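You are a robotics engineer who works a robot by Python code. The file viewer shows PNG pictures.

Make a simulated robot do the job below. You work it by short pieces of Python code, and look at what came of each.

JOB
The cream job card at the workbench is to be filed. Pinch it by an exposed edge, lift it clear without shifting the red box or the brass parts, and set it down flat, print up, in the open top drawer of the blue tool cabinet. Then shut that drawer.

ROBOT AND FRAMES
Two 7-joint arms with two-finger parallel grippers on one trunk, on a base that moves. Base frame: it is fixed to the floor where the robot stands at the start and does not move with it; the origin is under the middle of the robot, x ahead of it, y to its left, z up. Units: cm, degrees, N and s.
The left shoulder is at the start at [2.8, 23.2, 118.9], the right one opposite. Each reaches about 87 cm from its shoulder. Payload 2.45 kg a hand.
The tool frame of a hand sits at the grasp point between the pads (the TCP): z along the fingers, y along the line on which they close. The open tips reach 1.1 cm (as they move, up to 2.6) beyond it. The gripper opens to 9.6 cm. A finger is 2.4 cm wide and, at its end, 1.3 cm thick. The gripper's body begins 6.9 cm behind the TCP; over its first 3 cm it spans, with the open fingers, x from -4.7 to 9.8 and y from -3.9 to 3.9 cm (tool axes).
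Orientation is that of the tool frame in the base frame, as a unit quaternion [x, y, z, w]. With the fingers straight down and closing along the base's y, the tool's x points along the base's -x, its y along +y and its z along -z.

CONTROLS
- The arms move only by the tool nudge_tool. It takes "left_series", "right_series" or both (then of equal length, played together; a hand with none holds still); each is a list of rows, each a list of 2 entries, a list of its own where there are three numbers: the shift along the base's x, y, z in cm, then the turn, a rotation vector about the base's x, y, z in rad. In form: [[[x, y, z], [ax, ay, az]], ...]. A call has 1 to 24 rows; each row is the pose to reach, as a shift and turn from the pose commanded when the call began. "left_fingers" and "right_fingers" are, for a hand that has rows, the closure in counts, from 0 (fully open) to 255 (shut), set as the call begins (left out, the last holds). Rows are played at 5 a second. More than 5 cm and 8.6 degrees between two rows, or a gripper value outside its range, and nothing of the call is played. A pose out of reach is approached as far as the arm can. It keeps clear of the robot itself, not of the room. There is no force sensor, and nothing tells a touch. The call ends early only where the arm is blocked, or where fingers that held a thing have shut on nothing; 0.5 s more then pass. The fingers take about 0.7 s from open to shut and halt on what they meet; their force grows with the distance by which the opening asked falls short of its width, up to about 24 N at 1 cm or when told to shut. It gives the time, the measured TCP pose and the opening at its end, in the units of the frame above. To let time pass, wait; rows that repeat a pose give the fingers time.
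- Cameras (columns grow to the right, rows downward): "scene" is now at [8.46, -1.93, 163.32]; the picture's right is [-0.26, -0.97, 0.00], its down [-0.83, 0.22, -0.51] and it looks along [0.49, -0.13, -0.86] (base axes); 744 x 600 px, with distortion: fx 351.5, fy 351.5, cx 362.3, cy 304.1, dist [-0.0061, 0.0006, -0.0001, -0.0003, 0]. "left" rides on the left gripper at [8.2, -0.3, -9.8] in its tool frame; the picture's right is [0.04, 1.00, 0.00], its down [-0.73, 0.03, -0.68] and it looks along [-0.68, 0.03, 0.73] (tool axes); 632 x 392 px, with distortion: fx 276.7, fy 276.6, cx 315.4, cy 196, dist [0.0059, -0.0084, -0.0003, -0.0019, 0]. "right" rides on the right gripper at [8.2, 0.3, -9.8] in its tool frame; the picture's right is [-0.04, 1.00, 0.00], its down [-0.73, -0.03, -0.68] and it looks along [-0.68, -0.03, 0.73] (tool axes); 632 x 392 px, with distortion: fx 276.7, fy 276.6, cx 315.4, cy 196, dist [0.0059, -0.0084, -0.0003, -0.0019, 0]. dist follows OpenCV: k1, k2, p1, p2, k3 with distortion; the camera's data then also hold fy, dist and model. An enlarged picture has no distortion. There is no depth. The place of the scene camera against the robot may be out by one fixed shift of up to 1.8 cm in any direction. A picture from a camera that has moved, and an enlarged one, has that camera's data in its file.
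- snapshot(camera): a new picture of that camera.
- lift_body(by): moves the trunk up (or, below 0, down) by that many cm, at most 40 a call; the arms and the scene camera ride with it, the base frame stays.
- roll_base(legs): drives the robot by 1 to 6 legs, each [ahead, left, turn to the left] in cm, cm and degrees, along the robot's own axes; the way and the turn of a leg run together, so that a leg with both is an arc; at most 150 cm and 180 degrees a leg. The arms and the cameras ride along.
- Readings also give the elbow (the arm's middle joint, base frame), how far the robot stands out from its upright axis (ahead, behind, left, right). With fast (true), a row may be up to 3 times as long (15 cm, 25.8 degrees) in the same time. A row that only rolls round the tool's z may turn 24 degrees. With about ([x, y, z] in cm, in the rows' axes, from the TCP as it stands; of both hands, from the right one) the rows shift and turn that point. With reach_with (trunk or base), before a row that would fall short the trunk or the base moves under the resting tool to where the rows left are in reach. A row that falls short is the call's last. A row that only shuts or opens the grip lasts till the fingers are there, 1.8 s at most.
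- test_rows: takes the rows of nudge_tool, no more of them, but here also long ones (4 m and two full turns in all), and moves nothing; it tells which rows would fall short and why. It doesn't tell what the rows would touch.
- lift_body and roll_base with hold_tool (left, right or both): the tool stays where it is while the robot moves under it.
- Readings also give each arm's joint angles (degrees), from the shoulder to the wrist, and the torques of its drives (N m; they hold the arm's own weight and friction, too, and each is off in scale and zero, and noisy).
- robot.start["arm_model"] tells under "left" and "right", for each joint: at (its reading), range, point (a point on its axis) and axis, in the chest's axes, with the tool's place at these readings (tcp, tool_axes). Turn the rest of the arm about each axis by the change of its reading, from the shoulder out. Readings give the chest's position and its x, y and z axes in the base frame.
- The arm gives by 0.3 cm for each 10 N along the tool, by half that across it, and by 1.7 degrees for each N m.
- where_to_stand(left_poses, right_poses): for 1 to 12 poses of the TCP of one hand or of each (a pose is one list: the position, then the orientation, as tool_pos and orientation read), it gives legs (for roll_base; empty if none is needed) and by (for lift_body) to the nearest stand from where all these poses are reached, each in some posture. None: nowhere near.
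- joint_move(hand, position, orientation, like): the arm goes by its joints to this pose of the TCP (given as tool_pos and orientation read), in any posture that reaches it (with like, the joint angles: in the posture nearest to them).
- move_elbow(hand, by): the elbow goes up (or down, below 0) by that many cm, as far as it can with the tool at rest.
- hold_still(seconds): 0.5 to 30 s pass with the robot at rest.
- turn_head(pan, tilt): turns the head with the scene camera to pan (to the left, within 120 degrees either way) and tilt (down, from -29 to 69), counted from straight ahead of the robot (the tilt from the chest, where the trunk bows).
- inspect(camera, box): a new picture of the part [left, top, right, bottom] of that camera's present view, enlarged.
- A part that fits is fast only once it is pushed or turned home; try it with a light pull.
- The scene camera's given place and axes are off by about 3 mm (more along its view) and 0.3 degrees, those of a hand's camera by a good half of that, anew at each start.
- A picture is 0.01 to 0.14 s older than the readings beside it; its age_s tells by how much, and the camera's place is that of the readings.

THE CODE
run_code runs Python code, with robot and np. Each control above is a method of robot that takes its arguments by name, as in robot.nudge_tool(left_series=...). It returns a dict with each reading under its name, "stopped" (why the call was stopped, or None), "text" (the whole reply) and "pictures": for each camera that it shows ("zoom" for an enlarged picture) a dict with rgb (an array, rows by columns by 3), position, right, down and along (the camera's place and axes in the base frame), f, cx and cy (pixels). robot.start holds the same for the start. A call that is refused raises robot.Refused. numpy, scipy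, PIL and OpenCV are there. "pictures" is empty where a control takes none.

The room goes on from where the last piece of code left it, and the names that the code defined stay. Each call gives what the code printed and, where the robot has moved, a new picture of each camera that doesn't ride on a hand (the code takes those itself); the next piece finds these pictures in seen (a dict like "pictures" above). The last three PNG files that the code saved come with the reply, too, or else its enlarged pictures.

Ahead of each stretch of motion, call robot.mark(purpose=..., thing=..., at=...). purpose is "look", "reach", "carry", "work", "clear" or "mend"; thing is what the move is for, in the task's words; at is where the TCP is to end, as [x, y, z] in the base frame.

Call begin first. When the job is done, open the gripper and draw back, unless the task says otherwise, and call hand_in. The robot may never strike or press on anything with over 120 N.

Request:
begin()

```text
The code runs in /workdir/runs/start0.
time_s: 0.0
left_tool_pos: [44.87, 22.66, 116.46]
left_orientation: [0.0, 1.0, 0.0, -0.001]
left_opening: 9.6
left_joint angles: [99.4, 46.3, -67.7, 103.8, 102.4, -115.2, 61.4]
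left_joint torques: [17.43, -1.69, 6.91, -2.22, 0.17, 0.23, 0.02]
left_elbow: [27.93, 46.01, 123.45]
right_tool_pos: [41.82, -17.1, 112.43]
right_orientation: [0.001, 1.0, -0.001, -0.001]
right_opening: 9.62
right_joint angles: [90.3, 40.7, -61.9, 112.7, -80.5, 115.2, -106.2]
right_joint torques: [17.33, 2.31, 6.08, -1.25, -0.03, 0.22, -0.14]
right_elbow: [30.71, -43.2, 119.38]
trunk travel left (down, up): [-35.6, 21.1]
robot x, y, heading: [-0.25, 0.22, -0.0]
stands out: [50.0, 29.7, 53.9, 51.1]
chest position: [1.24, 0.14, 118.81]
chest axes: [[0.9991, 0.0, -0.0415], [0.0, 1.0, -0.0003], [0.0415, 0.0003, 0.9991]]
head pan, tilt: [-14.9, 59.2]
at 0 s; pictures: scene
```

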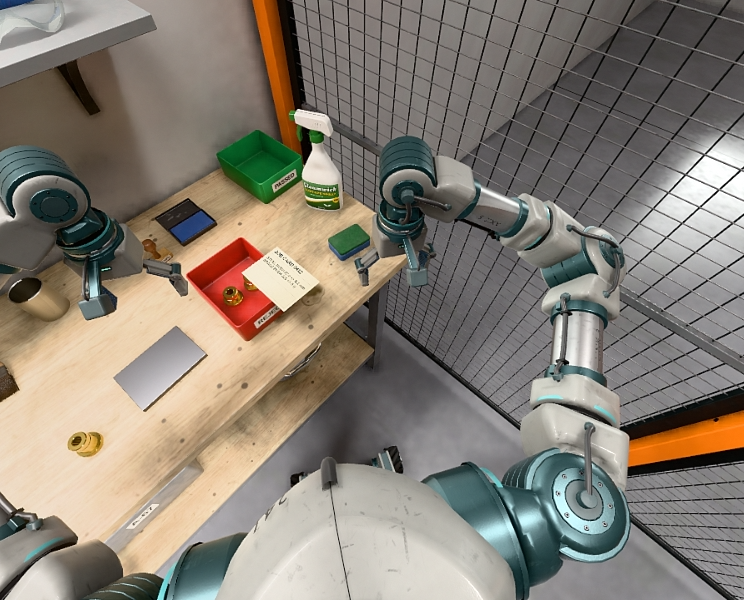

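```python
from PIL import Image
import cv2, json
print(robot.start.keys())
print(robot.start['arm_model'])
S0=robot.start['pictures']['scene']
print({k:v for k,v in S0.items() if k!='rgb'})
z=robot.inspect(camera='scene',box=[170,210,350,355])
Z0=z['pictures']['zoom']
print({k:v for k,v in Z0.items() if k!='rgb'}, Z0['rgb'].shape)
def save(p,name,scale=1):
    im=Image.fromarray(np.asarray(p['rgb'] if isinstance(p,dict) else p).astype(np.uint8))
    if scale!=1: im=im.resize((int(im.width*scale),int(im.height*scale)),Image.LANCZOS)
    im.save(name)
save(Z0,'z0.png')
L0=robot.snapshot(camera='left')['pictures']['left']
R0=robot.snapshot(camera='right')['pictures']['right']
save(L0,'l0.png',2);save(R0,'r0.png',2)
for p in (L0,R0): print({k:v for k,v in p.items() if k!='rgb'})
```

```text
dict_keys(['stopped', 'text', 'time_s', 'left_tool_pos', 'left_orientation', 'left_opening', 'left_joint angles', 'left_joint torques', 'left_elbow', 'right_tool_pos', 'right_orientation', 'right_opening', 'right_joint angles', 'right_joint torques', 'right_elbow', 'trunk travel left (down, up)', 'robot x, y, heading', 'stands out', 'chest position', 'chest axes', 'head pan, tilt', 'pictures', 'arm_model'])
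{'left': {'at': [99.43, 46.29, -67.66, 103.84, 102.36, -115.23, 61.35], 'range': [[-66.0, 170.0], [-23.0, 147.0], [-147.0, 147.0], [2.0, 144.0], [-164.0, 164.0], [-115.0, 115.0], [-172.0, 172.0]], 'point': [[1.51, 16.11, 0.12], [1.51, 23.21, 0.12], [8.52, 30.65, 1.32], [26.7, 46.07, 5.59], [33.35, 39.69, 10.8], [42.29, 22.59, 20.38], [42.54, 22.59, 14.89]], 'axis': [[0.0, -1.0, -0.0003], [-0.1679, -0.0003, 0.9858], [-0.6812, -0.7228, -0.1162], [0.4262, -0.2624, -0.8657], [-0.415, 0.7936, -0.4449], [-0.8764, -0.48, -0.0387], [-0.044, -0.0001, 0.999]], 'slides': [False, False, False, False, False, False, False], 'tcp': [43.2, 22.6, -0.26], 'tool_axes': [[-0.999, -0.0006, -0.044], [-0.0006, 1.0, 0.0001], [0.044, 0.0001, -0.999]]}, 'right': {'at': [90.25, 40.68, -61.88, 112.73, -80.54, 115.21, -106.23], 'range': [[-66.0, 170.0], [-23.0, 147.0], [-147.0, 147.0], [2.0, 144.0], [-164.0, 164.0], [-115.0, 115.0], [-172.0, 172.0]], 'point': [[1.51, -16.17, 0.11], [1.51, -23.27, 0.11], [9.32, -29.98, 0.17], [29.27, -43.61, 1.77], [34.44, -35.85, 6.78], [39.47, -17.13, 16.19], [39.71, -17.13, 10.7]], 'axis': [[0.0, -1.0, -0.0003], [0.0085, 0.0003, -1.0], [0.7583, -0.6519, 0.0063], [-0.3147, -0.3577, 0.8792], [0.2335, 0.8686, 0.437], [-0.9592, 0.2794, -0.0428], [0.0446, 0.0003, -0.999]], 'slides': [False, False, False, False, False, False, False], 'tcp': [40.39, -17.13, -4.45], 'tool_axes': [[-0.999, -0.0001, -0.0446], [-0.0001, 1.0, 0.0003], [0.0446, 0.0003, -0.999]]}}
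{'position': array([  8.46,  -1.93, 163.32]), 'right': array([-0.2572, -0.9664,  0.0013]), 'down': array([-0.8325,  0.2209, -0.5081]), 'along': array([ 0.4908, -0.1318, -0.8613]), 'f': 351.5, 'cx': 362.3, 'cy': 304.1, 'fy': 351.5, 'dist': array([-0.0061,  0.0006, -0.0001, -0.0003,  0.    ]), 'model': 'radial', 'age_s': 0.134}
{'position': array([  8.46,  -1.93, 163.32]), 'right': array([-0.2572, -0.9664,  0.0013]), 'down': array([-0.8325,  0.2209, -0.5081]), 'along': array([ 0.4908, -0.1318, -0.8613]), 'f': 1450.4, 'cx': 794.6, 'cy': 390.7, 'age_s': 0.134} (603, 744, 3)
{'position': array([ 36.58,  22.36, 126.31]), 'right': array([-4.130e-02,  9.992e-01, -5.000e-04]), 'down': array([0.7352, 0.0307, 0.6771]), 'along': array([ 0.6766,  0.0276, -0.7358]), 'f': 276.7, 'cx': 315.4, 'cy': 196.0, 'fy': 276.6, 'dist': array([ 0.0059, -0.0084, -0.0003, -0.0019,  0.    ]), 'model': 'radial', 'age_s': 0.133}
{'position': array([ 33.76, -16.8 , 122.28]), 'right': array([4.020e-02, 9.992e-01, 1.000e-04]), 'down': array([ 0.7338, -0.0295,  0.6787]), 'along': array([ 0.6782, -0.0273, -0.7344]), 'f': 276.7, 'cx': 315.4, 'cy': 196.0, 'fy': 276.6, 'dist': array([ 0.0059, -0.0084, -0.0003, -0.0019,  0.    ]), 'model': 'radial', 'age_s': 0.127}
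at 0 s; pictures: z0.png, l0.png, r0.png
```

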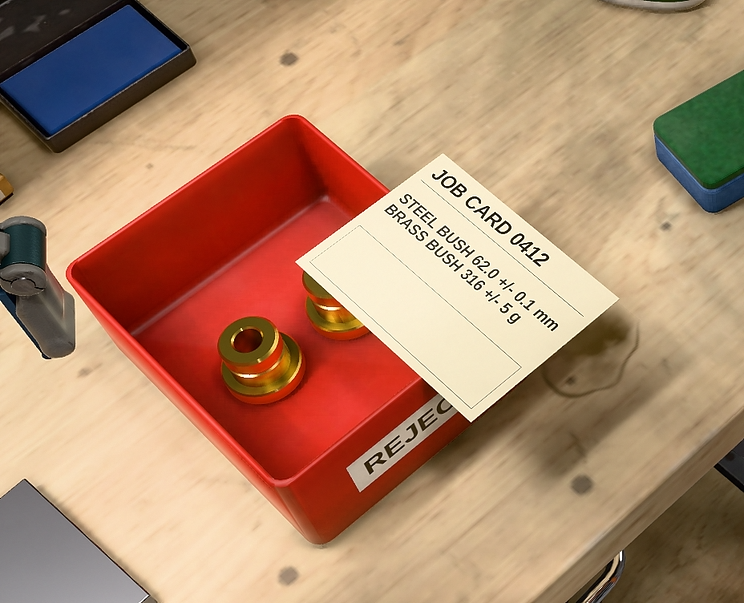

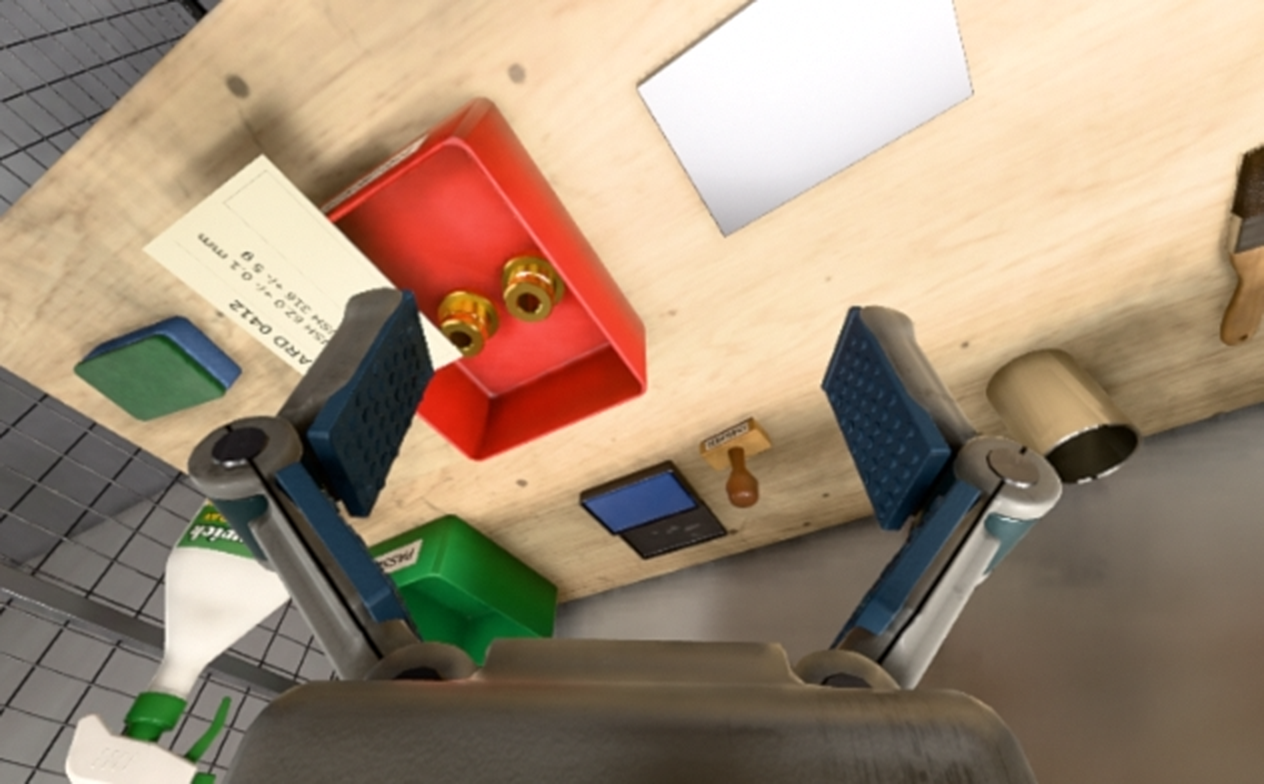

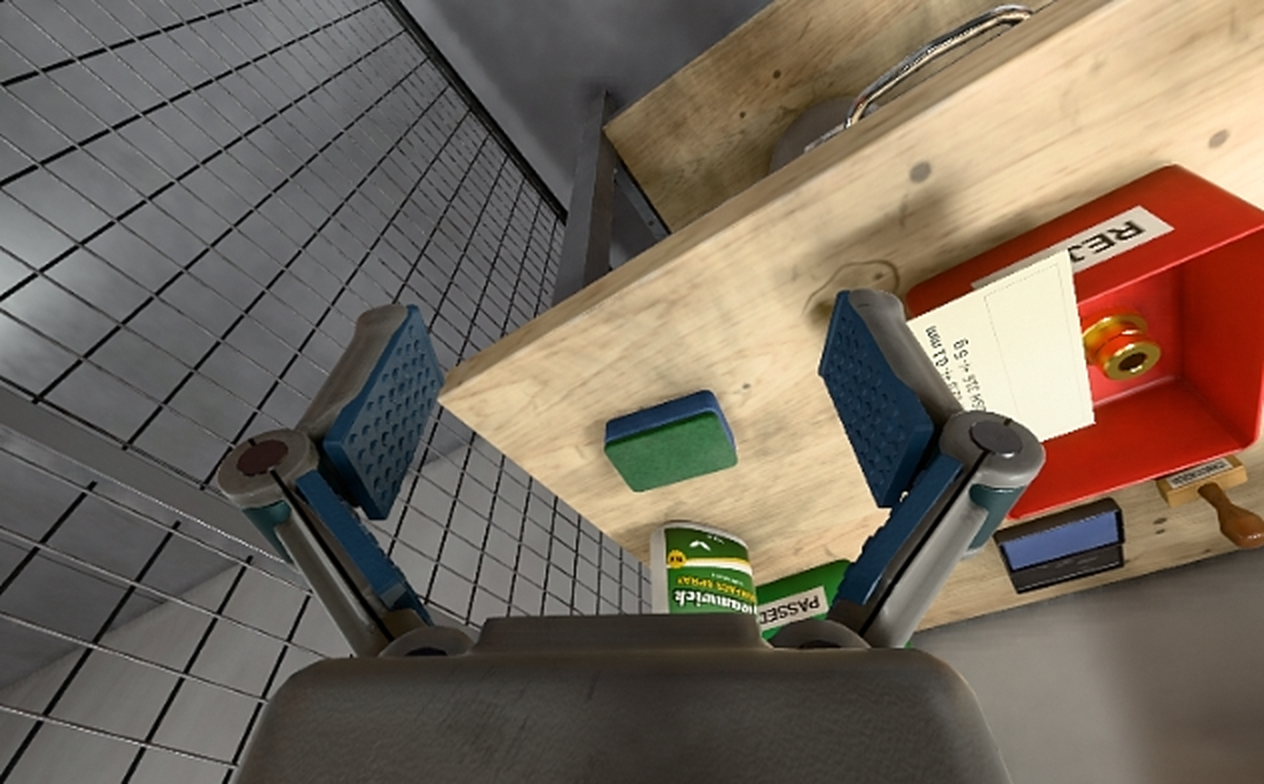

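```python
def ray(p,u,v):
    fx=p['f'];fy=p.get('fy',fx)
    if 'dist' in p:
        K=np.array([[fx,0,p['cx']],[0,fy,p['cy']],[0,0,1]])
        x,y=cv2.undistortPoints(np.array([[[u,v]]],float),K,np.array(p['dist'],float))[0,0]
    else: x=(u-p['cx'])/fx;y=(v-p['cy'])/fy
    d=np.array(p['along'])+x*np.array(p['right'])+y*np.array(p['down'])
    return np.array(p['position'],float),d/np.linalg.norm(d)
def onz(p,u,v,z):
    o,d=ray(p,u,v);return o+d*(z-o[2])/d[2]
def tri(*obs):
    A=np.zeros((3,3));b=np.zeros(3);rs=[]
    for p,u,v in obs:
        o,d=ray(p,u,v);M=np.eye(3)-np.outer(d,d);A+=M;b+=M@o;rs.append((o,M))
    X=np.linalg.solve(A,b)
    return X.round(2),[round(float(np.linalg.norm(M@(X-o))),2) for o,M in rs]
def proj(p,X):
    X=np.array(X,float)-p['position']
    c=np.array([X@p['right'],X@p['down'],X@p['along']])
    fx=p['f'];fy=p.get('fy',fx)
    K=np.array([[fx,0,p['cx']],[0,fy,p['cy']],[0,0,1]])
    return cv2.projectPoints(c.reshape(1,3),np.zeros(3),np.zeros(3),K,np.array(p.get('dist',np.zeros(5)),float))[0][0,0]
print('near-left',tri((Z0,470,422),(L0,263/2,155/2),(R0,1068/2,251/2)))
print('near-right',tri((Z0,619,298),(L0,143/2,248/2)))
print('far-left',tri((Z0,296,262),(L0,462/2,355/2),(R0,1094/2,424/2)))
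print('far-right',onz(Z0,443,153,95))
print('box nl rim',tri((Z0,283,484),(L0,458/2,139/2)))
print('box fl rim',tri((Z0,68,272),(L0,645/2,391/2),(R0,1254/2,443/2)))
print('box fr rim',tri((Z0,293,116),(L0,477/2,459/2),(R0,1012/2,517/2)))
print('knot',tri((Z0,581,484),(L0,237/2,86/2),(R0,920/2,172/2)))
print('knot',tri((Z0,288,575),(L0,517/2,73/2),(R0,1218/2,138/2)))
print('table corner',tri((S0,408,257),(R0,439/2,399/2)))
robot.mark(purpose='look',thing='blue tool cabinet',at=[41.82,-17.1,112.43])
r=robot.turn_head(pan=75,tilt=35);print(r['text'])
```

```text
near-left (array([47.87,  4.42, 97.77]), [0.5, 0.41, 0.28])
near-right (array([53.02, -4.14, 98.42]), [0.39, 0.39])
far-left (array([60.58, 12.24, 97.6 ]), [0.47, 0.41, 0.17])
far-right [68.9889625   3.88677012 95.        ]
box nl rim (array([46.29, 14.32, 98.63]), [0.34, 0.34])
box fl rim (array([63.37, 24.64, 97.35]), [0.38, 0.28, 0.1])
box fr rim (array([71.46, 11.6 , 97.34]), [0.48, 0.35, 0.14])
knot (array([46.76, -0.27, 90.3 ]), [0.56, 0.42, 0.33])
knot (array([45.47, 16.18, 90.08]), [0.57, 0.45, 0.29])
table corner (array([ 45.58, -21.99, 110.45]), [1.21, 1.21])
time_s: 2.0
left_tool_pos: [44.88, 22.68, 116.46]
left_orientation: [0.0, 1.0, 0.0, -0.001]
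left_opening: 9.6
left_joint angles: [99.4, 46.3, -67.7, 103.8, 102.4, -115.3, 61.3]
left_joint torques: [17.27, -2.09, 6.8, -2.07, 0.19, 0.27, 0.04]
left_elbow: [27.93, 46.01, 123.45]
right_tool_pos: [41.82, -17.08, 112.45]
right_orientation: [0.001, 1.0, -0.001, -0.001]
right_opening: 9.62
right_joint angles: [90.3, 40.6, -61.9, 112.7, -80.5, 115.3, -106.2]
right_joint torques: [16.82, 1.86, 6.78, -1.72, -0.08, 0.13, -0.25]
right_elbow: [30.71, -43.2, 119.38]
trunk travel left (down, up): [-35.6, 21.1]
robot x, y, heading: [-0.25, 0.22, -0.0]
stands out: [50.1, 29.7, 53.9, 51.1]
chest position: [1.24, 0.15, 118.81]
chest axes: [[0.9991, 0.0, -0.0415], [0.0, 1.0, -0.0004], [0.0415, 0.0004, 0.9991]]
head pan, tilt: [75.0, 35.0]
at 2 s; pictures: scene
```

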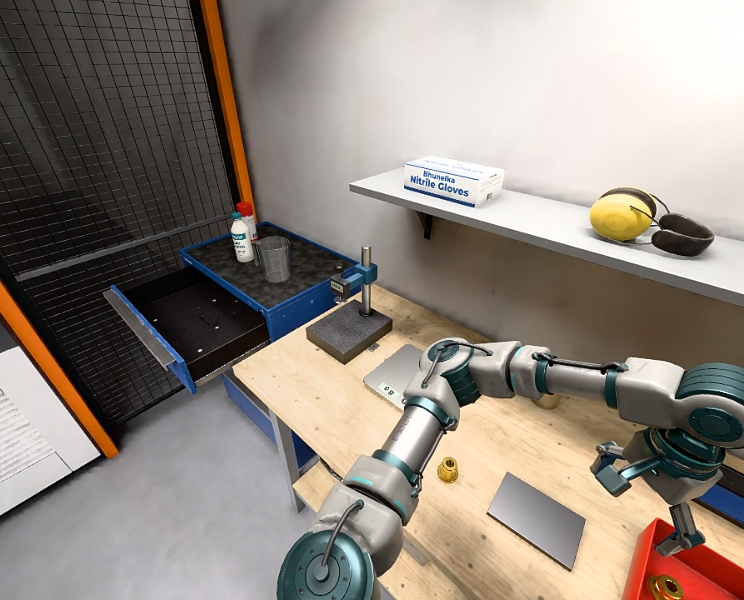

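```python
S1=seen['scene']
print({k:v for k,v in S1.items() if k!='rgb'})
Z1=robot.inspect(camera='scene',box=[80,190,380,470])['pictures']['zoom']
save(Z1,'z1.png',1.5);save(S1,'s1.png',2)
print(Z1['rgb'].shape)
for n,(u,v) in dict(benchNL=(233,369),benchFL=(373,285),benchfront=(330,460)).items(): print(n,onz(S1,u,v,90))
for n,(u,v) in dict(benchNR=(408,257),bf1=(300,342),bf2=(110,535),benchFR=(300,135)).items(): print(n,onz(S0,u,v,90))
print(onz(R0,439/2,399/2,90))
```

```text
{'position': array([  3.71,   9.99, 167.19]), 'right': array([ 0.9661, -0.2583, -0.0038]), 'down': array([-0.1515, -0.5545, -0.8183]), 'along': array([ 0.2092,  0.7911, -0.5748]), 'f': 351.5, 'cx': 362.3, 'cy': 304.1, 'fy': 351.5, 'dist': array([-0.0061,  0.0006, -0.0001, -0.0003,  0.    ]), 'model': 'radial', 'age_s': 0.12}
(603, 744, 3)
benchNL [-14.87062007  93.47300225  90.        ]
benchFL [ 39.63020959 128.34978621  90.        ]
benchfront [ 8.07936203 56.78729562 90.        ]
benchNR [ 61.06047445 -28.47357717  90.        ]
bf1 [44.19539512  3.13705848 90.        ]
bf2 [16.20851393 41.58931676 90.        ]
benchFR [119.90136256  -9.86712051  90.        ]
[ 63.7166703 -33.3927862  90.       ]
at 2 s; pictures: z1.png, s1.png
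```

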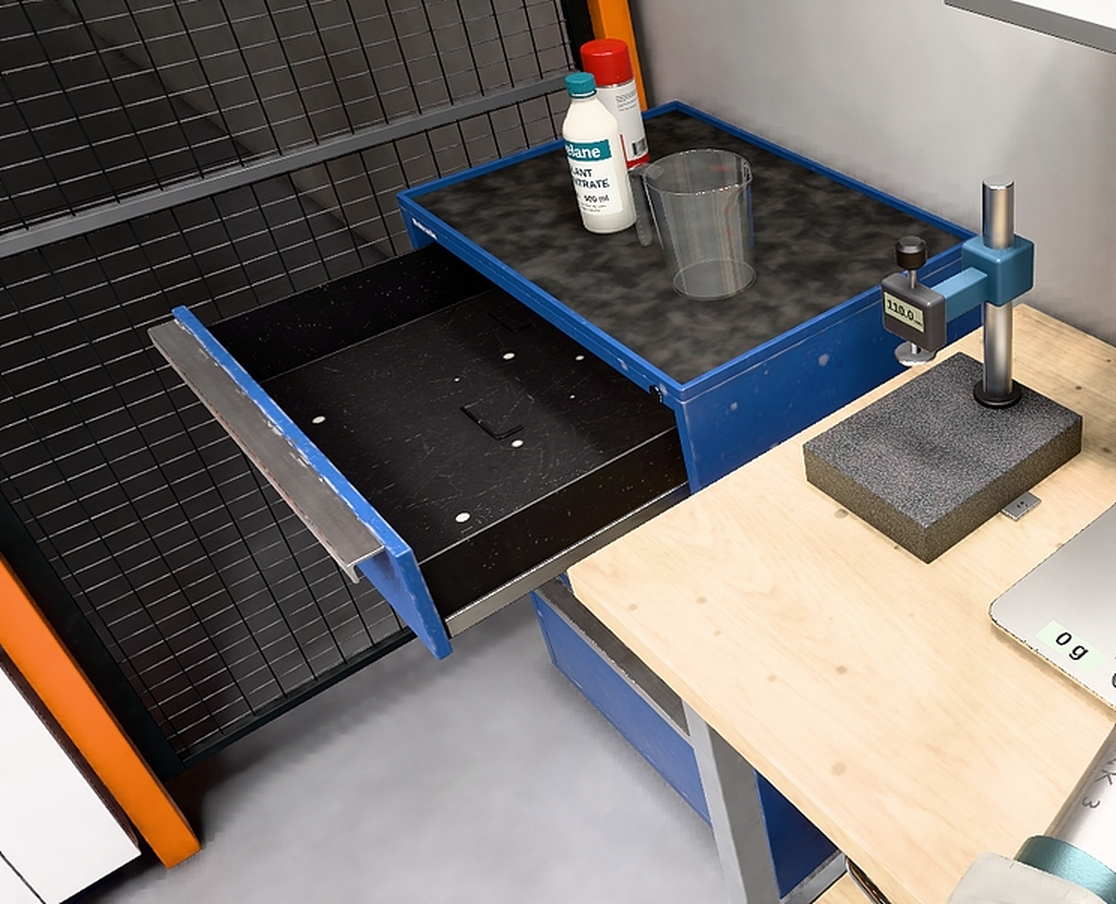

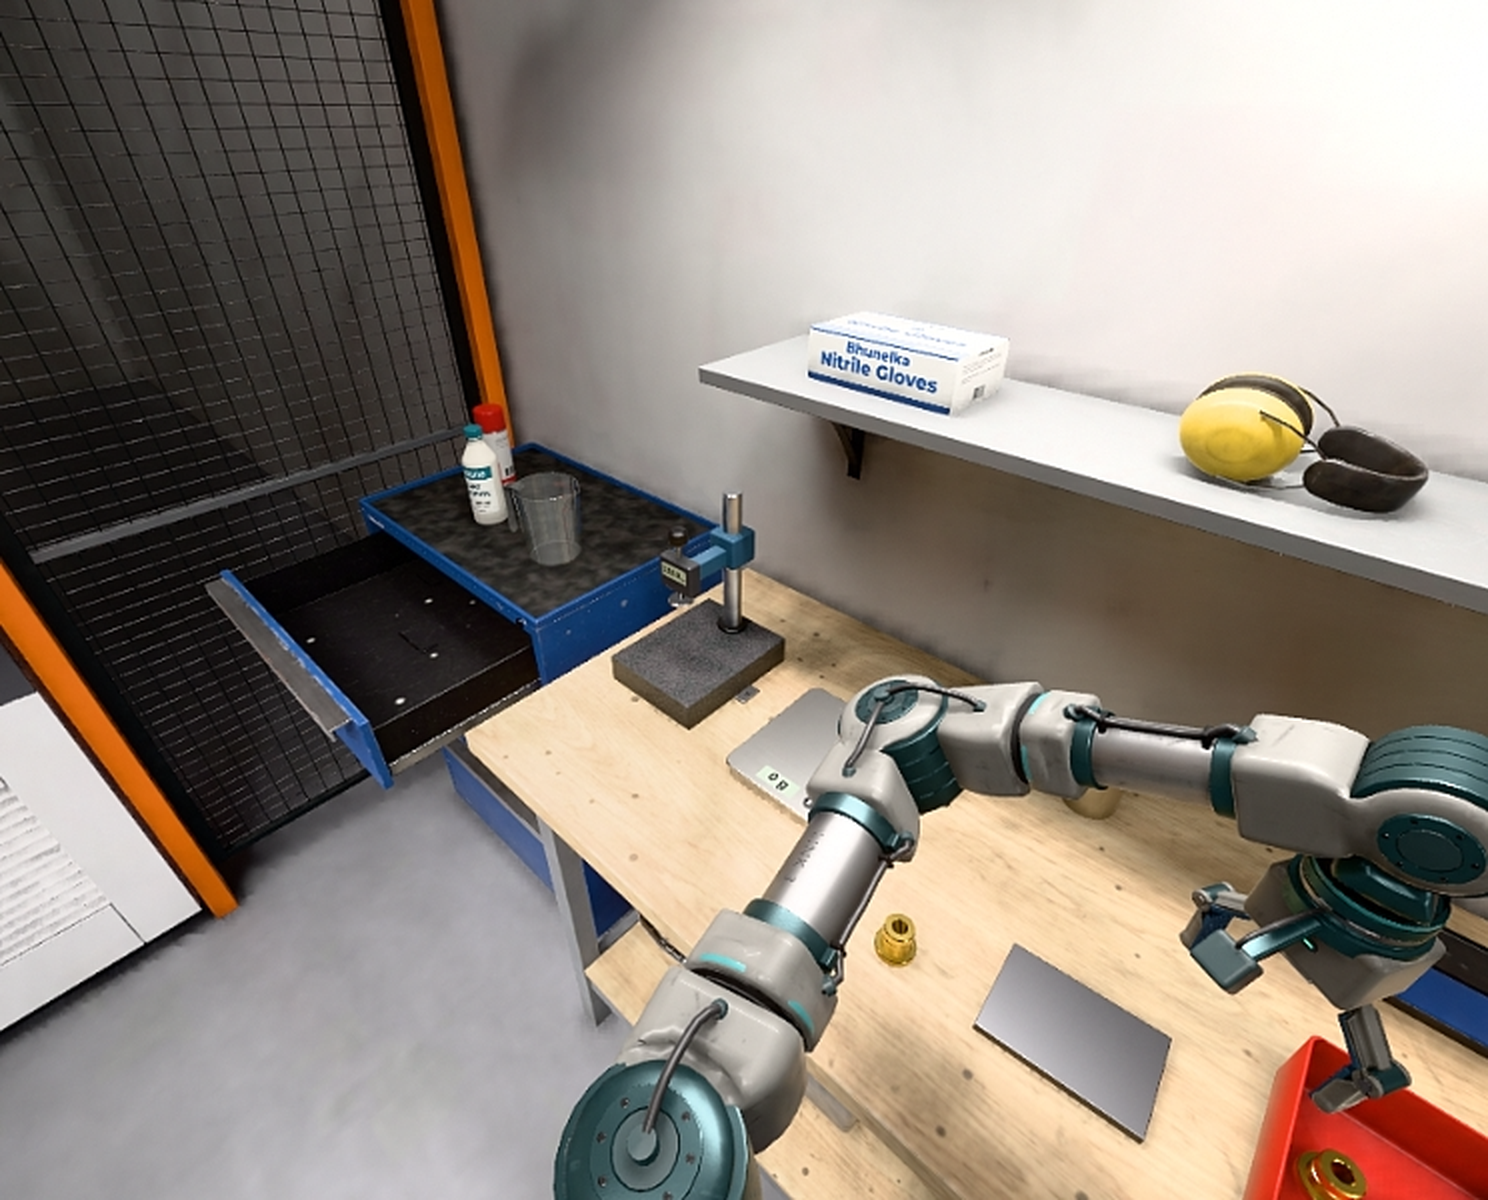

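```python
th=np.radians(31.8);U=np.array([np.cos(th),np.sin(th),0]);V=np.array([-np.sin(th),np.cos(th),0]);W=np.array([0,0,1.])
def uv(X): X=np.array(X,float);return np.array([X@U,X@V,X[2]]).round(2)
def xy(u,v,z): return u*U+v*V+z*W
for z in (90,95,100,105):
    print(z,[uv(onz(Z1,a/1.5,b/1.5,z))[:2] for a,b in [(398,194),(682,392),(677,100),(975,237)]])
    print('  front',[uv(onz(Z1,a/1.5,b/1.5,z-5))[:2] for a,b in [(178,308),(405,551)]])
print('floor: post',uv(onz(S1,112,457,0)),'fence',uv(onz(Z1,170/1.5,780/1.5,0)),uv(onz(Z1,410/1.5,640/1.5,0)),'machine',uv(onz(S1,100,456,0)),uv(onz(S1,0,515,0)),'bench leg',uv(onz(S1,298,513,0)))
print('right fence',uv(onz(S0,385,320,0)),uv(onz(S0,520,432,0)))
for n,X in dict(nl=[47.87,4.42,97.77],nr=[53.02,-4.14,98.42],fl=[60.58,12.24,97.6],bnl=[46.29,14.32,98.63],bfl=[63.37,24.64,97.35],bfr=[71.46,11.6,97.34]).items(): print(n,uv(X))
Z2=robot.inspect(camera='scene',box=[140,265,280,378])['pictures']['zoom']
g=(255*(Z2['rgb']/255.)**0.5).astype(np.uint8);save(g,'z2.png',1.5)
ZL=robot.inspect(camera='left',box=[60,40,260,200])['pictures']['zoom'];save(ZL,'zl.png',2)
ZR=robot.inspect(camera='right',box=[432,80,632,270])['pictures']['zoom'];save(ZR,'zr.png',2)
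print(ZL['rgb'].shape,ZR['rgb'].shape)
```

```text
90 [array([ 60.89, 179.42]), array([ 60.93, 104.38]), array([111.63, 180.03]), array([110.93, 105.31])]
  front [array([ 28.33, 178.05]), array([ 28.82, 108.24])]
95 [array([ 57.49, 168.22]), array([57.53, 98.04]), array([104.95, 168.8 ]), array([104.29,  98.91])]
  front [array([ 27.12, 167.62]), array([ 27.58, 102.05])]
100 [array([ 54.1 , 157.02]), array([54.13, 91.7 ]), array([ 98.26, 157.56]), array([97.65, 92.51])]
  front [array([ 25.91, 157.18]), array([26.34, 95.87])]
105 [array([ 50.7 , 145.82]), array([50.72, 85.36]), array([ 91.58, 146.32]), array([91.01, 86.11])]
  front [array([ 24.69, 146.75]), array([25.1 , 89.68])]
floor: post [ -5.71 170.56   0.  ] fence [ -1.67 188.07   0.  ] [ 39.91 188.71   0.  ] machine [ -9.79 175.69   0.  ] [-49.72 176.25   0.  ] bench leg [42.81 79.37  0.  ]
right fence [ 56.77 -77.51   0.  ] [-24.32 -76.45   0.  ]
nl [ 43.01 -21.47  97.77]
nr [ 42.88 -31.46  98.42]
fl [ 57.94 -21.52  97.6 ]
bnl [ 46.89 -12.22  98.63]
bfl [ 66.84 -12.45  97.35]
bfr [ 66.85 -27.8   97.34]
(389, 632, 3) (389, 632, 3)
at 2 s; pictures: z2.png, zl.png, zr.png
```

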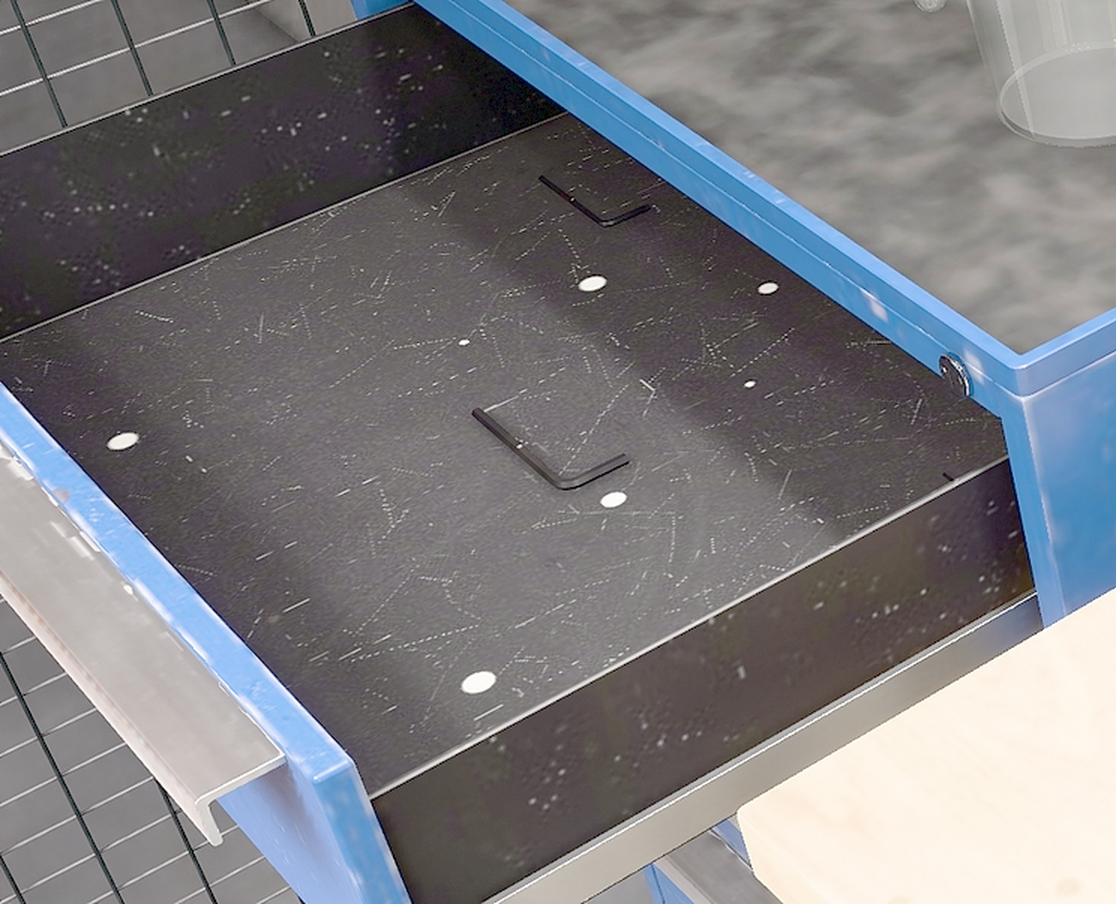

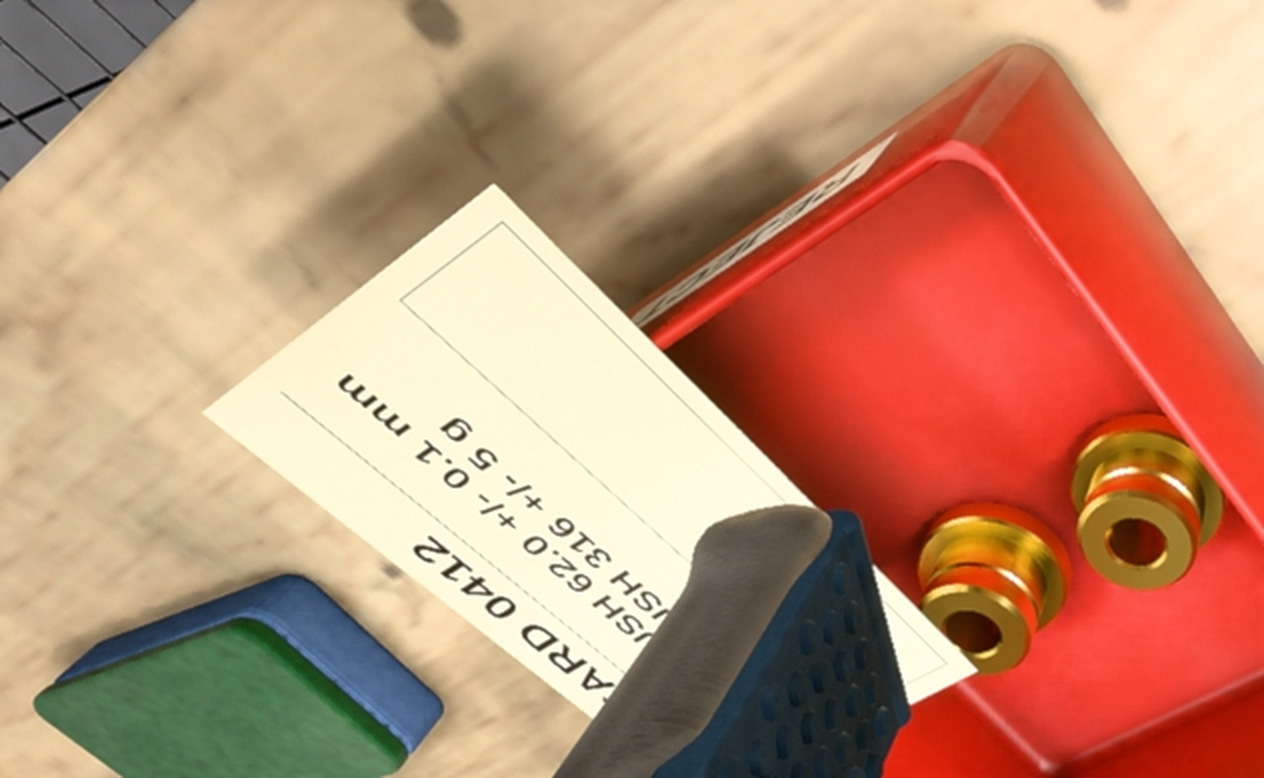

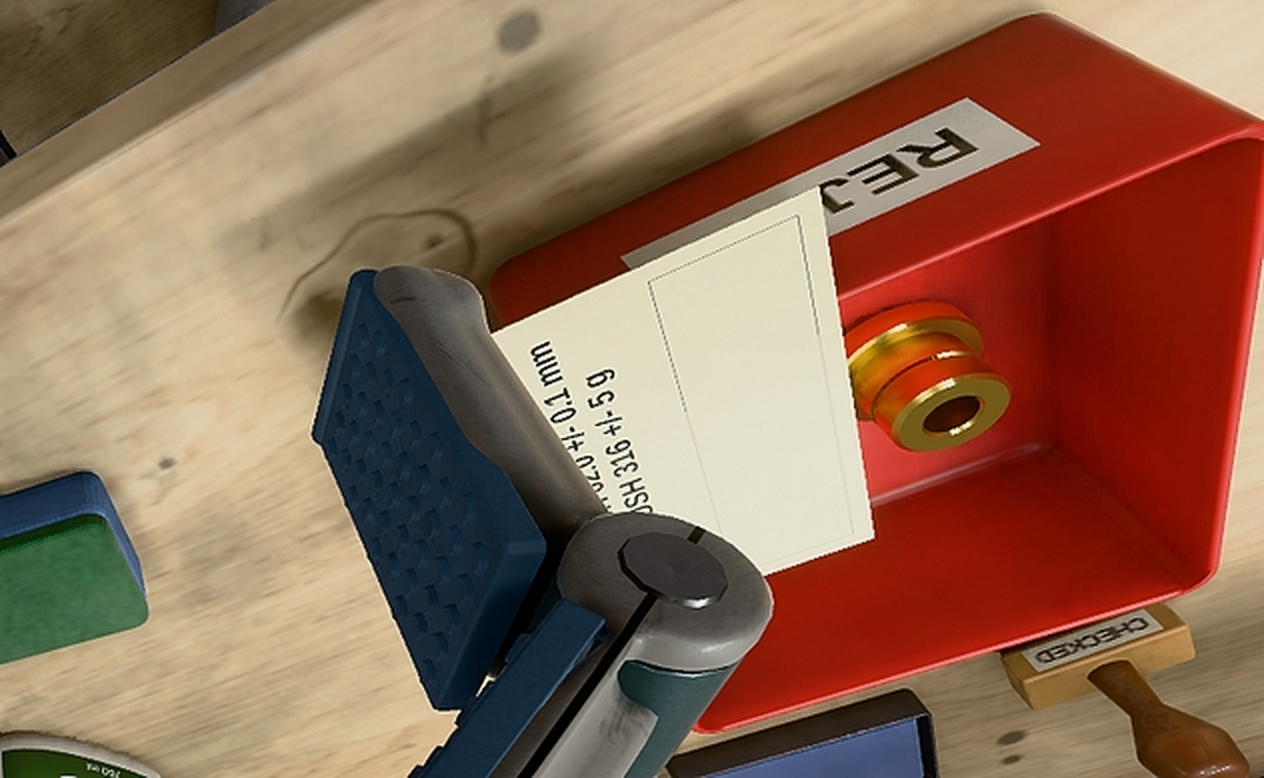

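```python
from scipy.spatial.transform import Rotation as Rot, Slerp
for n,o in dict(nl=[(ZL,494/2-.25,183/2-.25),(ZR,819/2-.25,186/2-.25)],fl=[(ZL,978/2-.25,670/2-.25),(ZR,874/2-.25,538/2-.25)],b1=[(ZL,502/2-.25,222/2-.25),(ZR,798/2-.25,215/2-.25)],b2=[(ZL,400/2-.25,299/2-.25),(ZR,648/2-.25,281/2-.25)],knot=[(ZL,433/2,19/2),(ZR,518/2,33/2)]).items():
    X,e=tri(*o);print(n,X,uv(X),e)
zc=97.6
print('nr',uv(onz(ZL,202/2,412/2,zc)))
print('rim front',uv(onz(ZL,650/2,328/2,zc)),uv(onz(ZL,940/2,142/2,zc)),uv(onz(ZR,840/2,292/2,zc)),uv(onz(ZR,1220/2,125/2,zc)))
print('scene card',[uv(onz(Z0,a,b,zc)) for a,b in [(470,422),(619,298),(296,262),(443,153)]])
for z in (80,83,86):
    print(z,[uv(onz(Z2,a/1.5,b/1.5,z))[:2] for a,b in [(0,342),(560,115),(476,411),(565,487),(627,458),(542,178),(648,207),(122,441),(478,682)]])
def Rtool(head,pitch,side):
    # head: heading deg (base), pitch down deg, side=+1: camera (tool x) to the left of the heading
    h=np.radians(head);p=np.radians(pitch)
    z=np.array([np.cos(h)*np.cos(p),np.sin(h)*np.cos(p),-np.sin(p)])
    x=side*np.array([-np.sin(h),np.cos(h),0]);y=np.cross(z,x)
    return Rot.from_matrix(np.c_[x,y,z])
cur=r
def rows_to(hand,poses,st=None):
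    st=st or cur
    p0=np.array(st[hand+'_tool_pos']);R0_=Rot.from_quat(st[hand+'_orientation'])
    return [[(np.array(p)-p0).tolist(),(R*R0_.inv()).as_rotvec().tolist()] for p,R in poses]
for hand in ('right','left'):
  for side in (1,-1):
    R=Rtool(31.8,0,side)
    rows=rows_to(hand,[(xy(35,-26.5,99),R),(xy(43,-26.5,97.6),R)])
    print(hand,side,np.degrees(np.linalg.norm(rows[0][1])))
    print(robot.test_rows(**{hand+'_series':rows})['text'])
```

```text
nl [47.66  4.14 97.55] [ 42.69 -21.6   97.55] [0.17, 0.17]
fl [60.4  12.07 97.43] [ 57.69 -21.57  97.43] [0.12, 0.12]
b1 [48.45  4.   97.57] [ 43.29 -22.13  97.57] [0.16, 0.16]
b2 [50.26  1.05 97.56] [ 43.27 -25.59  97.56] [0.15, 0.15]
knot [46.65 -0.5  90.05] [ 39.38 -25.01  90.05] [0.21, 0.21]
nr [ 42.62 -31.99  97.6 ]
rim front [ 46.36 -21.15  97.6 ] [ 46.52 -12.76  97.6 ] [ 46.6  -21.58  97.6 ] [ 46.33 -13.75  97.6 ]
scene card [array([ 43.67, -21.44,  97.6 ]), array([ 43.72, -32.07,  97.6 ]), array([ 58.51, -21.43,  97.6 ]), array([ 58.61, -32.03,  97.6 ])]
80 [array([ 31.88, 159.62]), array([ 63.91, 159.81]), array([ 46.47, 134.91]), array([ 46.56, 125.58]), array([ 49.85, 125.49]), array([ 59.72, 153.84]), array([ 62.38, 146.39]), array([ 32.9 , 145.76]), array([ 36.87, 115.02])]
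83 [array([ 31.07, 154.35]), array([ 62.  , 154.54]), array([ 45.16, 130.5 ]), array([ 45.24, 121.48]), array([ 48.43, 121.4 ]), array([ 57.96, 148.77]), array([ 60.52, 141.58]), array([ 32.06, 140.97]), array([ 35.89, 111.29])]
86 [array([ 30.26, 149.08]), array([ 60.09, 149.27]), array([ 43.85, 126.08]), array([ 43.93, 117.39]), array([ 47. , 117.3]), array([ 56.19, 143.7 ]), array([ 58.67, 136.77]), array([ 31.21, 136.18]), array([ 34.91, 107.55])]
right 1 103.77151255415826
every row is in reach
right -1 139.88064387203096
right hand would fall short: row 1, 2 (row 1: joint 4 at its end (1 is at the shoulder); short by 7.3 cm and 55.0 degrees; another posture of the arm reaches the last pose; with reach_with the robot looks for a place from which the rows are in reach)
left 1 103.73151614785681
left hand would fall short: row 1, 2 (row 1: joint 2, 6 at its end (1 is at the shoulder); short by 3.3 cm and 11.0 degrees; another posture of the arm reaches the last pose; with reach_with the robot looks for a place from which the rows are in reach)
left -1 139.84717939948152
left hand would fall short: row 1, 2 (row 1: joint 6, 7 at its end (1 is at the shoulder); short by 10.7 cm and 47.0 degrees; another posture of the arm reaches the last pose; with reach_with the robot looks for a place from which the rows are in reach)
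at 2 s; pictures: scene
```

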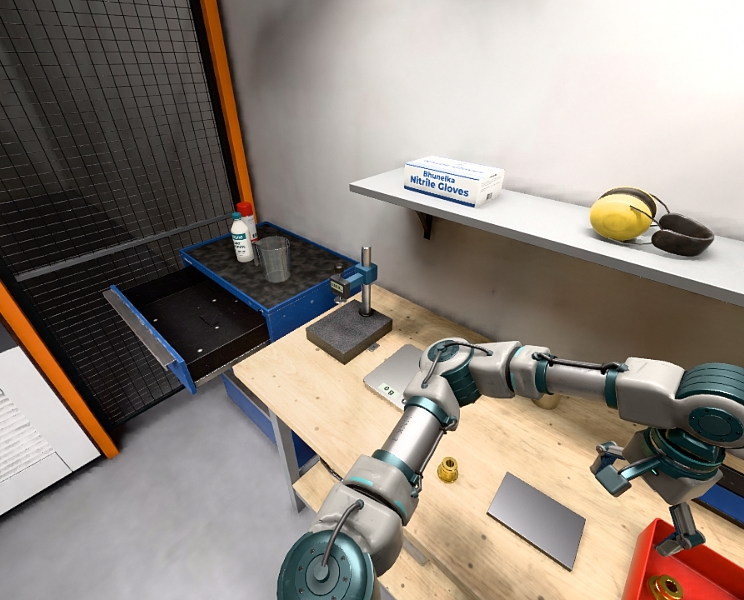

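```python
def pose(hand,st=None):
    st=st or cur
    return np.array(st[hand+'_tool_pos'],float),Rot.from_quat(st[hand+'_orientation'])
def ease(n,a=0.25):
    t=np.linspace(0,1,1001);v=np.minimum(1,np.minimum(t/a,(1-t)/a))+0.1;s=np.cumsum(v);s=(s-s[0])/(s[-1]-s[0])
    return np.interp(np.arange(1,n+1)/n,t,s)
def bez(P,s):
    P=[np.array(p,float) for p in P]
    while len(P)>1: P=[(1-s)*a+s*b for a,b in zip(P[:-1],P[1:])]
    return P[0]
def path(hand,ctrl,R1,n,rs=lambda s:s):
    p0,Ra=pose(hand);sl=Slerp([0,1],Rot.concatenate([Ra,R1]))
    return [(bez([p0]+list(ctrl),s),sl(float(np.clip(rs(s),0,1)))) for s in ease(n)]
def steps(rows):
    P=np.array([[0,0,0]]+[r[0] for r in rows]);Rs=Rot.from_rotvec([[0,0,0]]+[r[1] for r in rows])
    return np.linalg.norm(np.diff(P,axis=0),axis=1).max().round(2),np.degrees((Rs[1:]*Rs[:-1].inv()).magnitude()).max().round(2)
def show(r,hands=('right',)):
    print('stopped',r['stopped'],'t',r['time_s'],'base',r['robot x, y, heading'],'chest',r['chest position'])
    for h in hands:
        print(h,r[h+'_tool_pos'],'uv',uv(r[h+'_tool_pos']),'open',r[h+'_opening'],'q',r[h+'_joint angles'],'elbow uv',uv(r[h+'_elbow']))
        M=Rot.from_quat(r[h+'_orientation']).as_matrix();print('  axes uv x,y,z',[np.array([c@U,c@V,c[2]]).round(3).tolist() for c in M.T])
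Rg=Rtool(31.8,0,1)
pre=xy(37,-26.8,97.5)
rows=rows_to('right',path('right',[xy(32,-28,99),pre],Rg,18))
print(steps(rows),robot.test_rows(right_series=rows)['text'])
robot.mark(purpose='look',thing='cream job card',at=cur['right_tool_pos'])
cur=robot.turn_head(pan=0,tilt=56)
robot.mark(purpose='reach',thing='cream job card',at=pre.round(1).tolist())
cur=robot.nudge_tool(right_series=rows,right_fingers=160);show(cur)
R1=robot.snapshot(camera='right')['pictures']['right'];save(R1,'r1.png',2)
L1=robot.snapshot(camera='left')['pictures']['left'];save(L1,'l1.png',2)
for X in (xy(42.7,-21.6,97.5),xy(42.7,-32.05,97.5),xy(57.6,-21.6,97.5)): print(proj(R1,X)*2)
```

```text
(np.float64(2.03), np.float64(7.46)) every row is in reach
stopped None t 8.5 base [-0.25, 0.22, -0.0] chest [1.11, 0.24, 118.84]
right [45.61, -3.26, 97.62] uv [ 37.05 -26.81  97.62] open 3.55 q [-4.9, 7.3, -22.4, 129.2, -162.9, 30.1, -101.0] elbow uv [-12.77 -23.17  84.61]
  axes uv x,y,z [[0.004, 1.0, -0.002], [-0.001, 0.002, 1.0], [1.0, -0.004, 0.001]]
[615.62369378  50.74715545]
[631.67126978 373.67246956]
[621.64743356 -26.25712837]
at 9 s; pictures: scene, r1.png, l1.png
```

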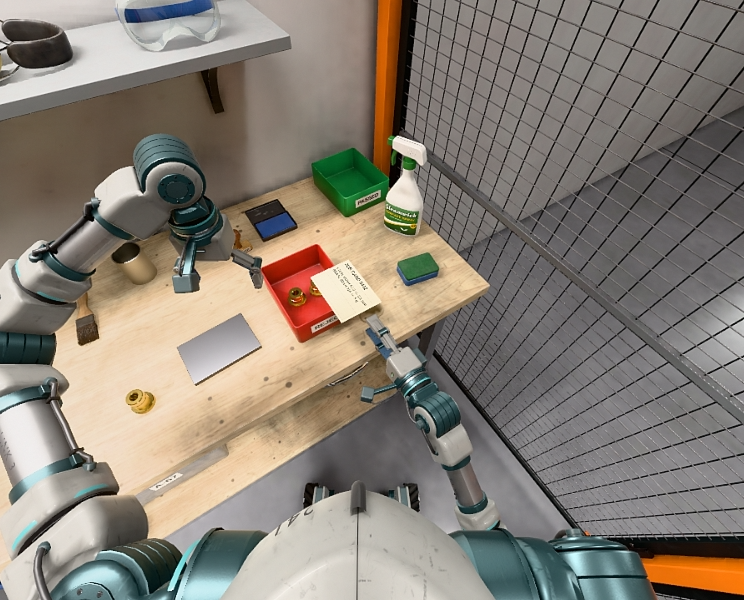

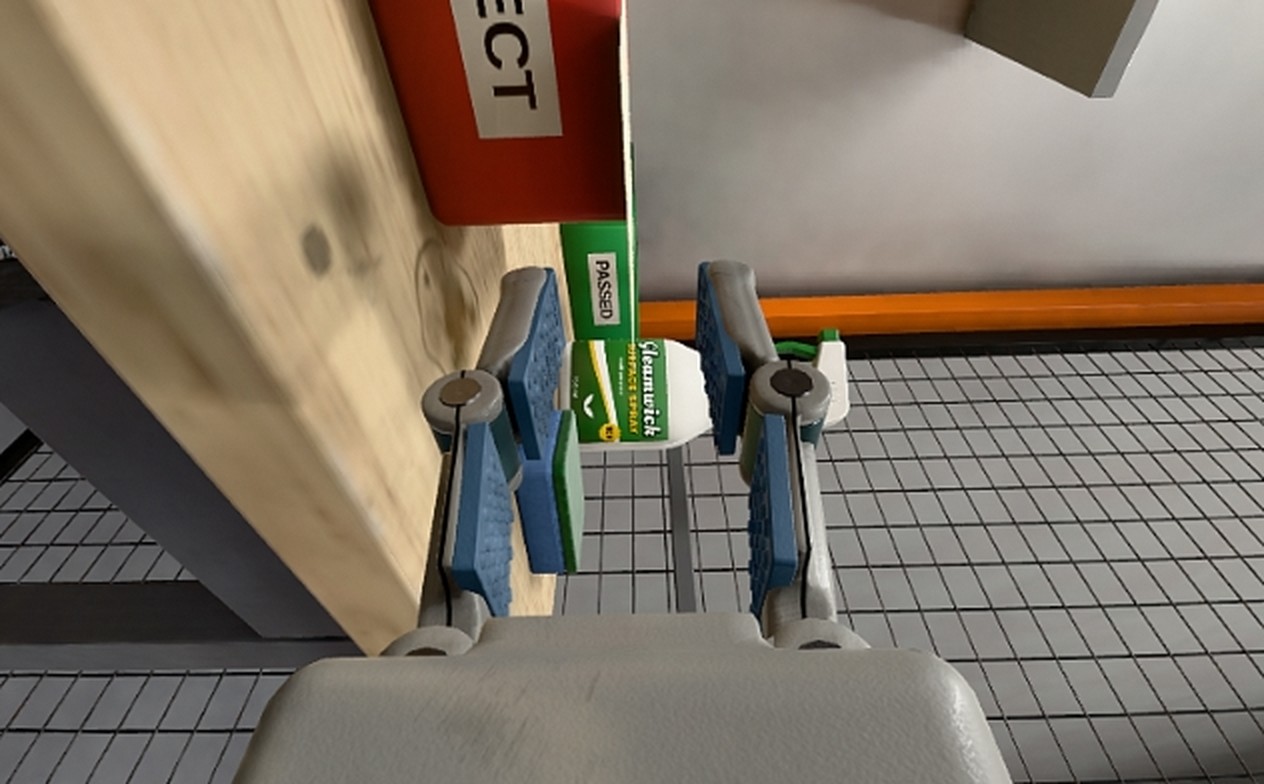

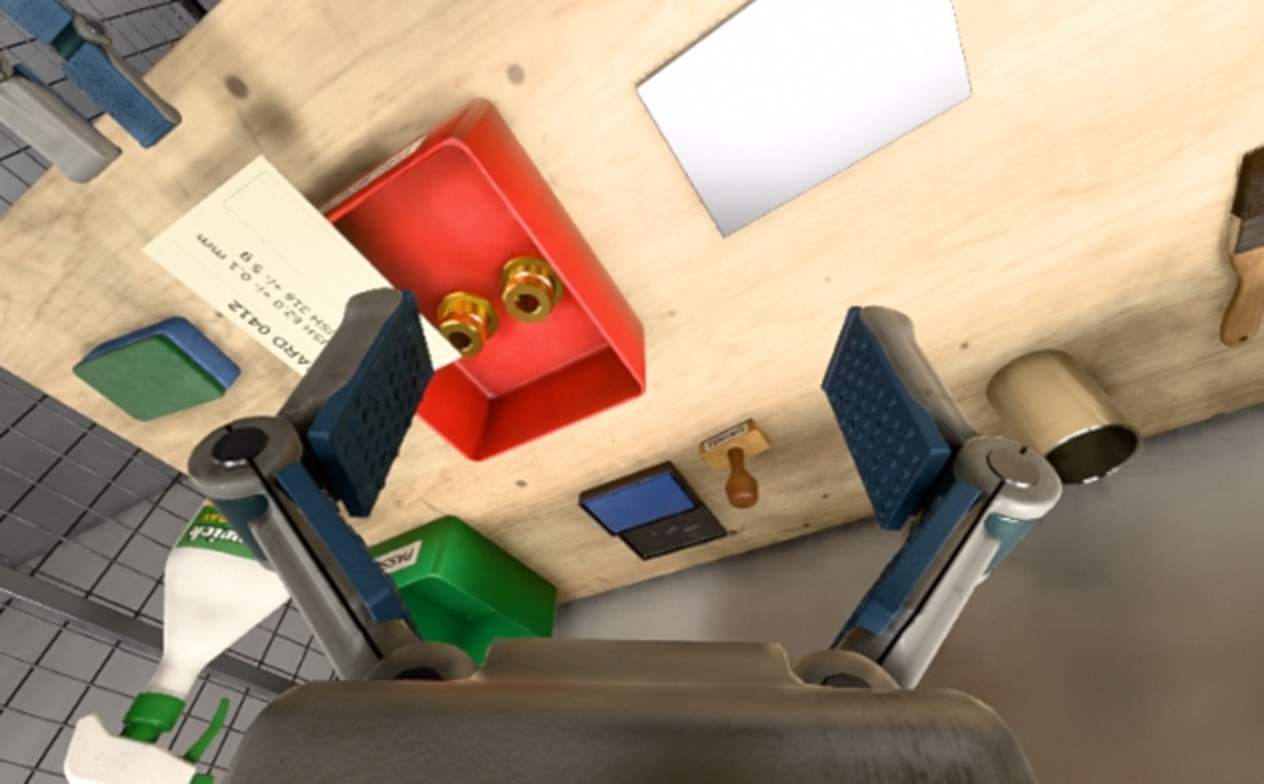

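```python
print('tip',uv(onz(L1,176/2,125/2,95.84)),uv(onz(L1,146/2,148/2,95.84)))
print('tip R',uv(onz(R1,556/2,270/2,95.84)), uv(tri((L1,176/2,125/2),(R1,556/2,270/2))[0]))
ZR1=robot.inspect(camera='right',box=[230,0,400,200])['pictures']['zoom'];save(ZR1,'zr1.png',2)
for X in (xy(42.7,-21.6,97.5),xy(42.7,-32.05,97.5),xy(42.7,-21.6,97.6),xy(42.7,-32.05,97.6),xy(57.6,-32,97.5),cur['right_tool_pos']): print(proj(ZR1,X)*2+.5)
```

```text
tip [ 39.5  -25.16  95.84] [ 39.39 -27.67  95.84]
tip R [ 39.3  -25.61  95.84] [ 39.41 -25.5   95.71]
[604.17453377 100.20153466]
[634.59846957 728.00679238]
[612.12093674  99.8548168 ]
[639.81446284 727.85479385]
[633.37958042 392.88704284]
[629.66873879 706.65171001]
at 9 s; pictures: zr1.png
```

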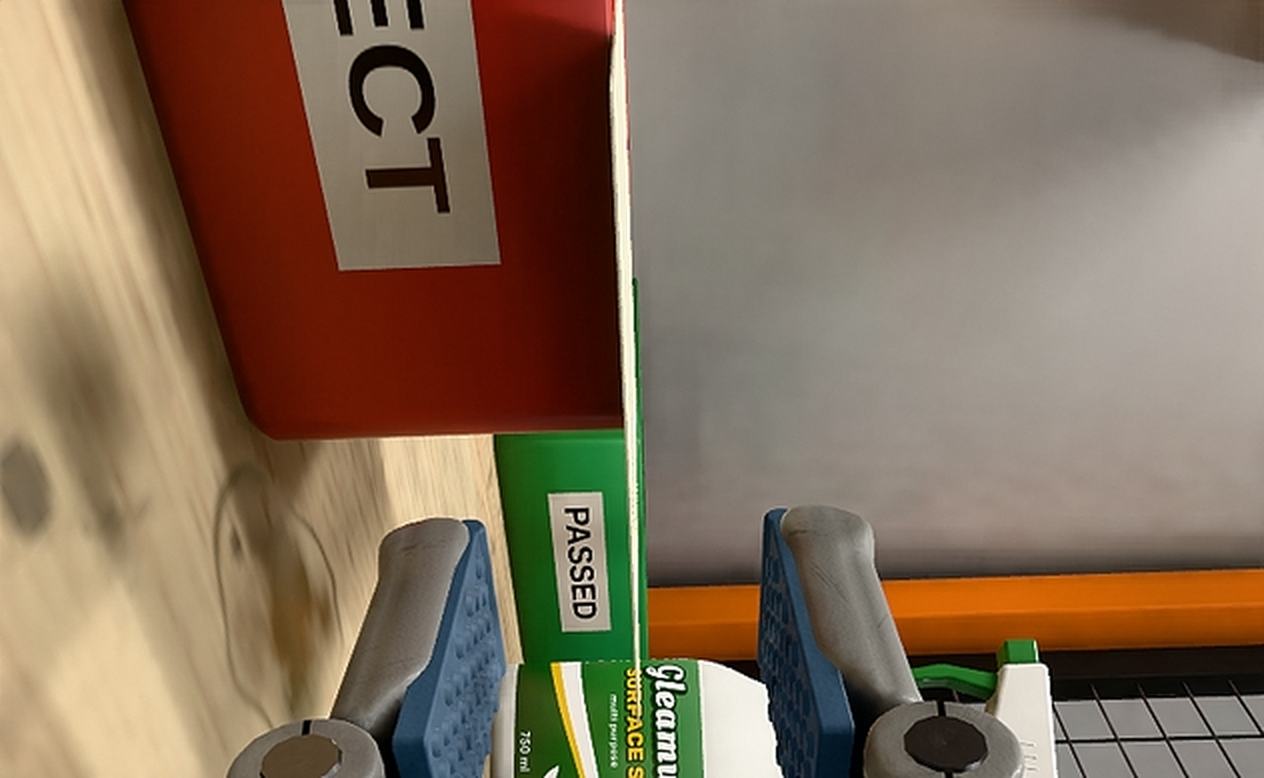

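```python
g=xy(42.4,-26.8,97.72)
robot.mark(purpose='reach',thing='cream job card',at=g.round(1).tolist())
Rg_=pose('right')[1]
rows=rows_to('right',path('right',[g],Rg_,5))
cur=robot.nudge_tool(right_series=rows);show(cur)
cur=robot.nudge_tool(right_series=[[[0,0,0],[0,0,0]]],right_fingers=255);show(cur)
R2=robot.snapshot(camera='right')['pictures']['right'];save(R2,'r2.png',2)
L2=robot.snapshot(camera='left')['pictures']['left'];save(L2,'l2.png',2)
```

```text
stopped None t 10.0 base [-0.25, 0.22, -0.0] chest [1.15, 0.29, 118.79]
right [50.04, -0.44, 97.52] uv [ 42.3  -26.74  97.52] open 3.55 q [-0.4, -5.8, -17.7, 120.8, -154.2, 34.1, -118.4] elbow uv [ -6.39 -17.97  84.61]
  axes uv x,y,z [[0.0, 1.0, -0.002], [-0.001, 0.002, 1.0], [1.0, -0.0, 0.001]]
stopped None t 10.7 base [-0.25, 0.22, -0.0] chest [1.14, 0.28, 118.79]
right [50.05, -0.45, 97.51] uv [ 42.3  -26.76  97.51] open 0.07 q [-0.4, -5.8, -17.7, 120.8, -154.2, 34.2, -118.4] elbow uv [ -6.3  -18.42  84.91]
  axes uv x,y,z [[0.003, 1.0, -0.003], [-0.0, 0.003, 1.0], [1.0, -0.003, 0.0]]
at 11 s; pictures: scene, r2.png, l2.png
```

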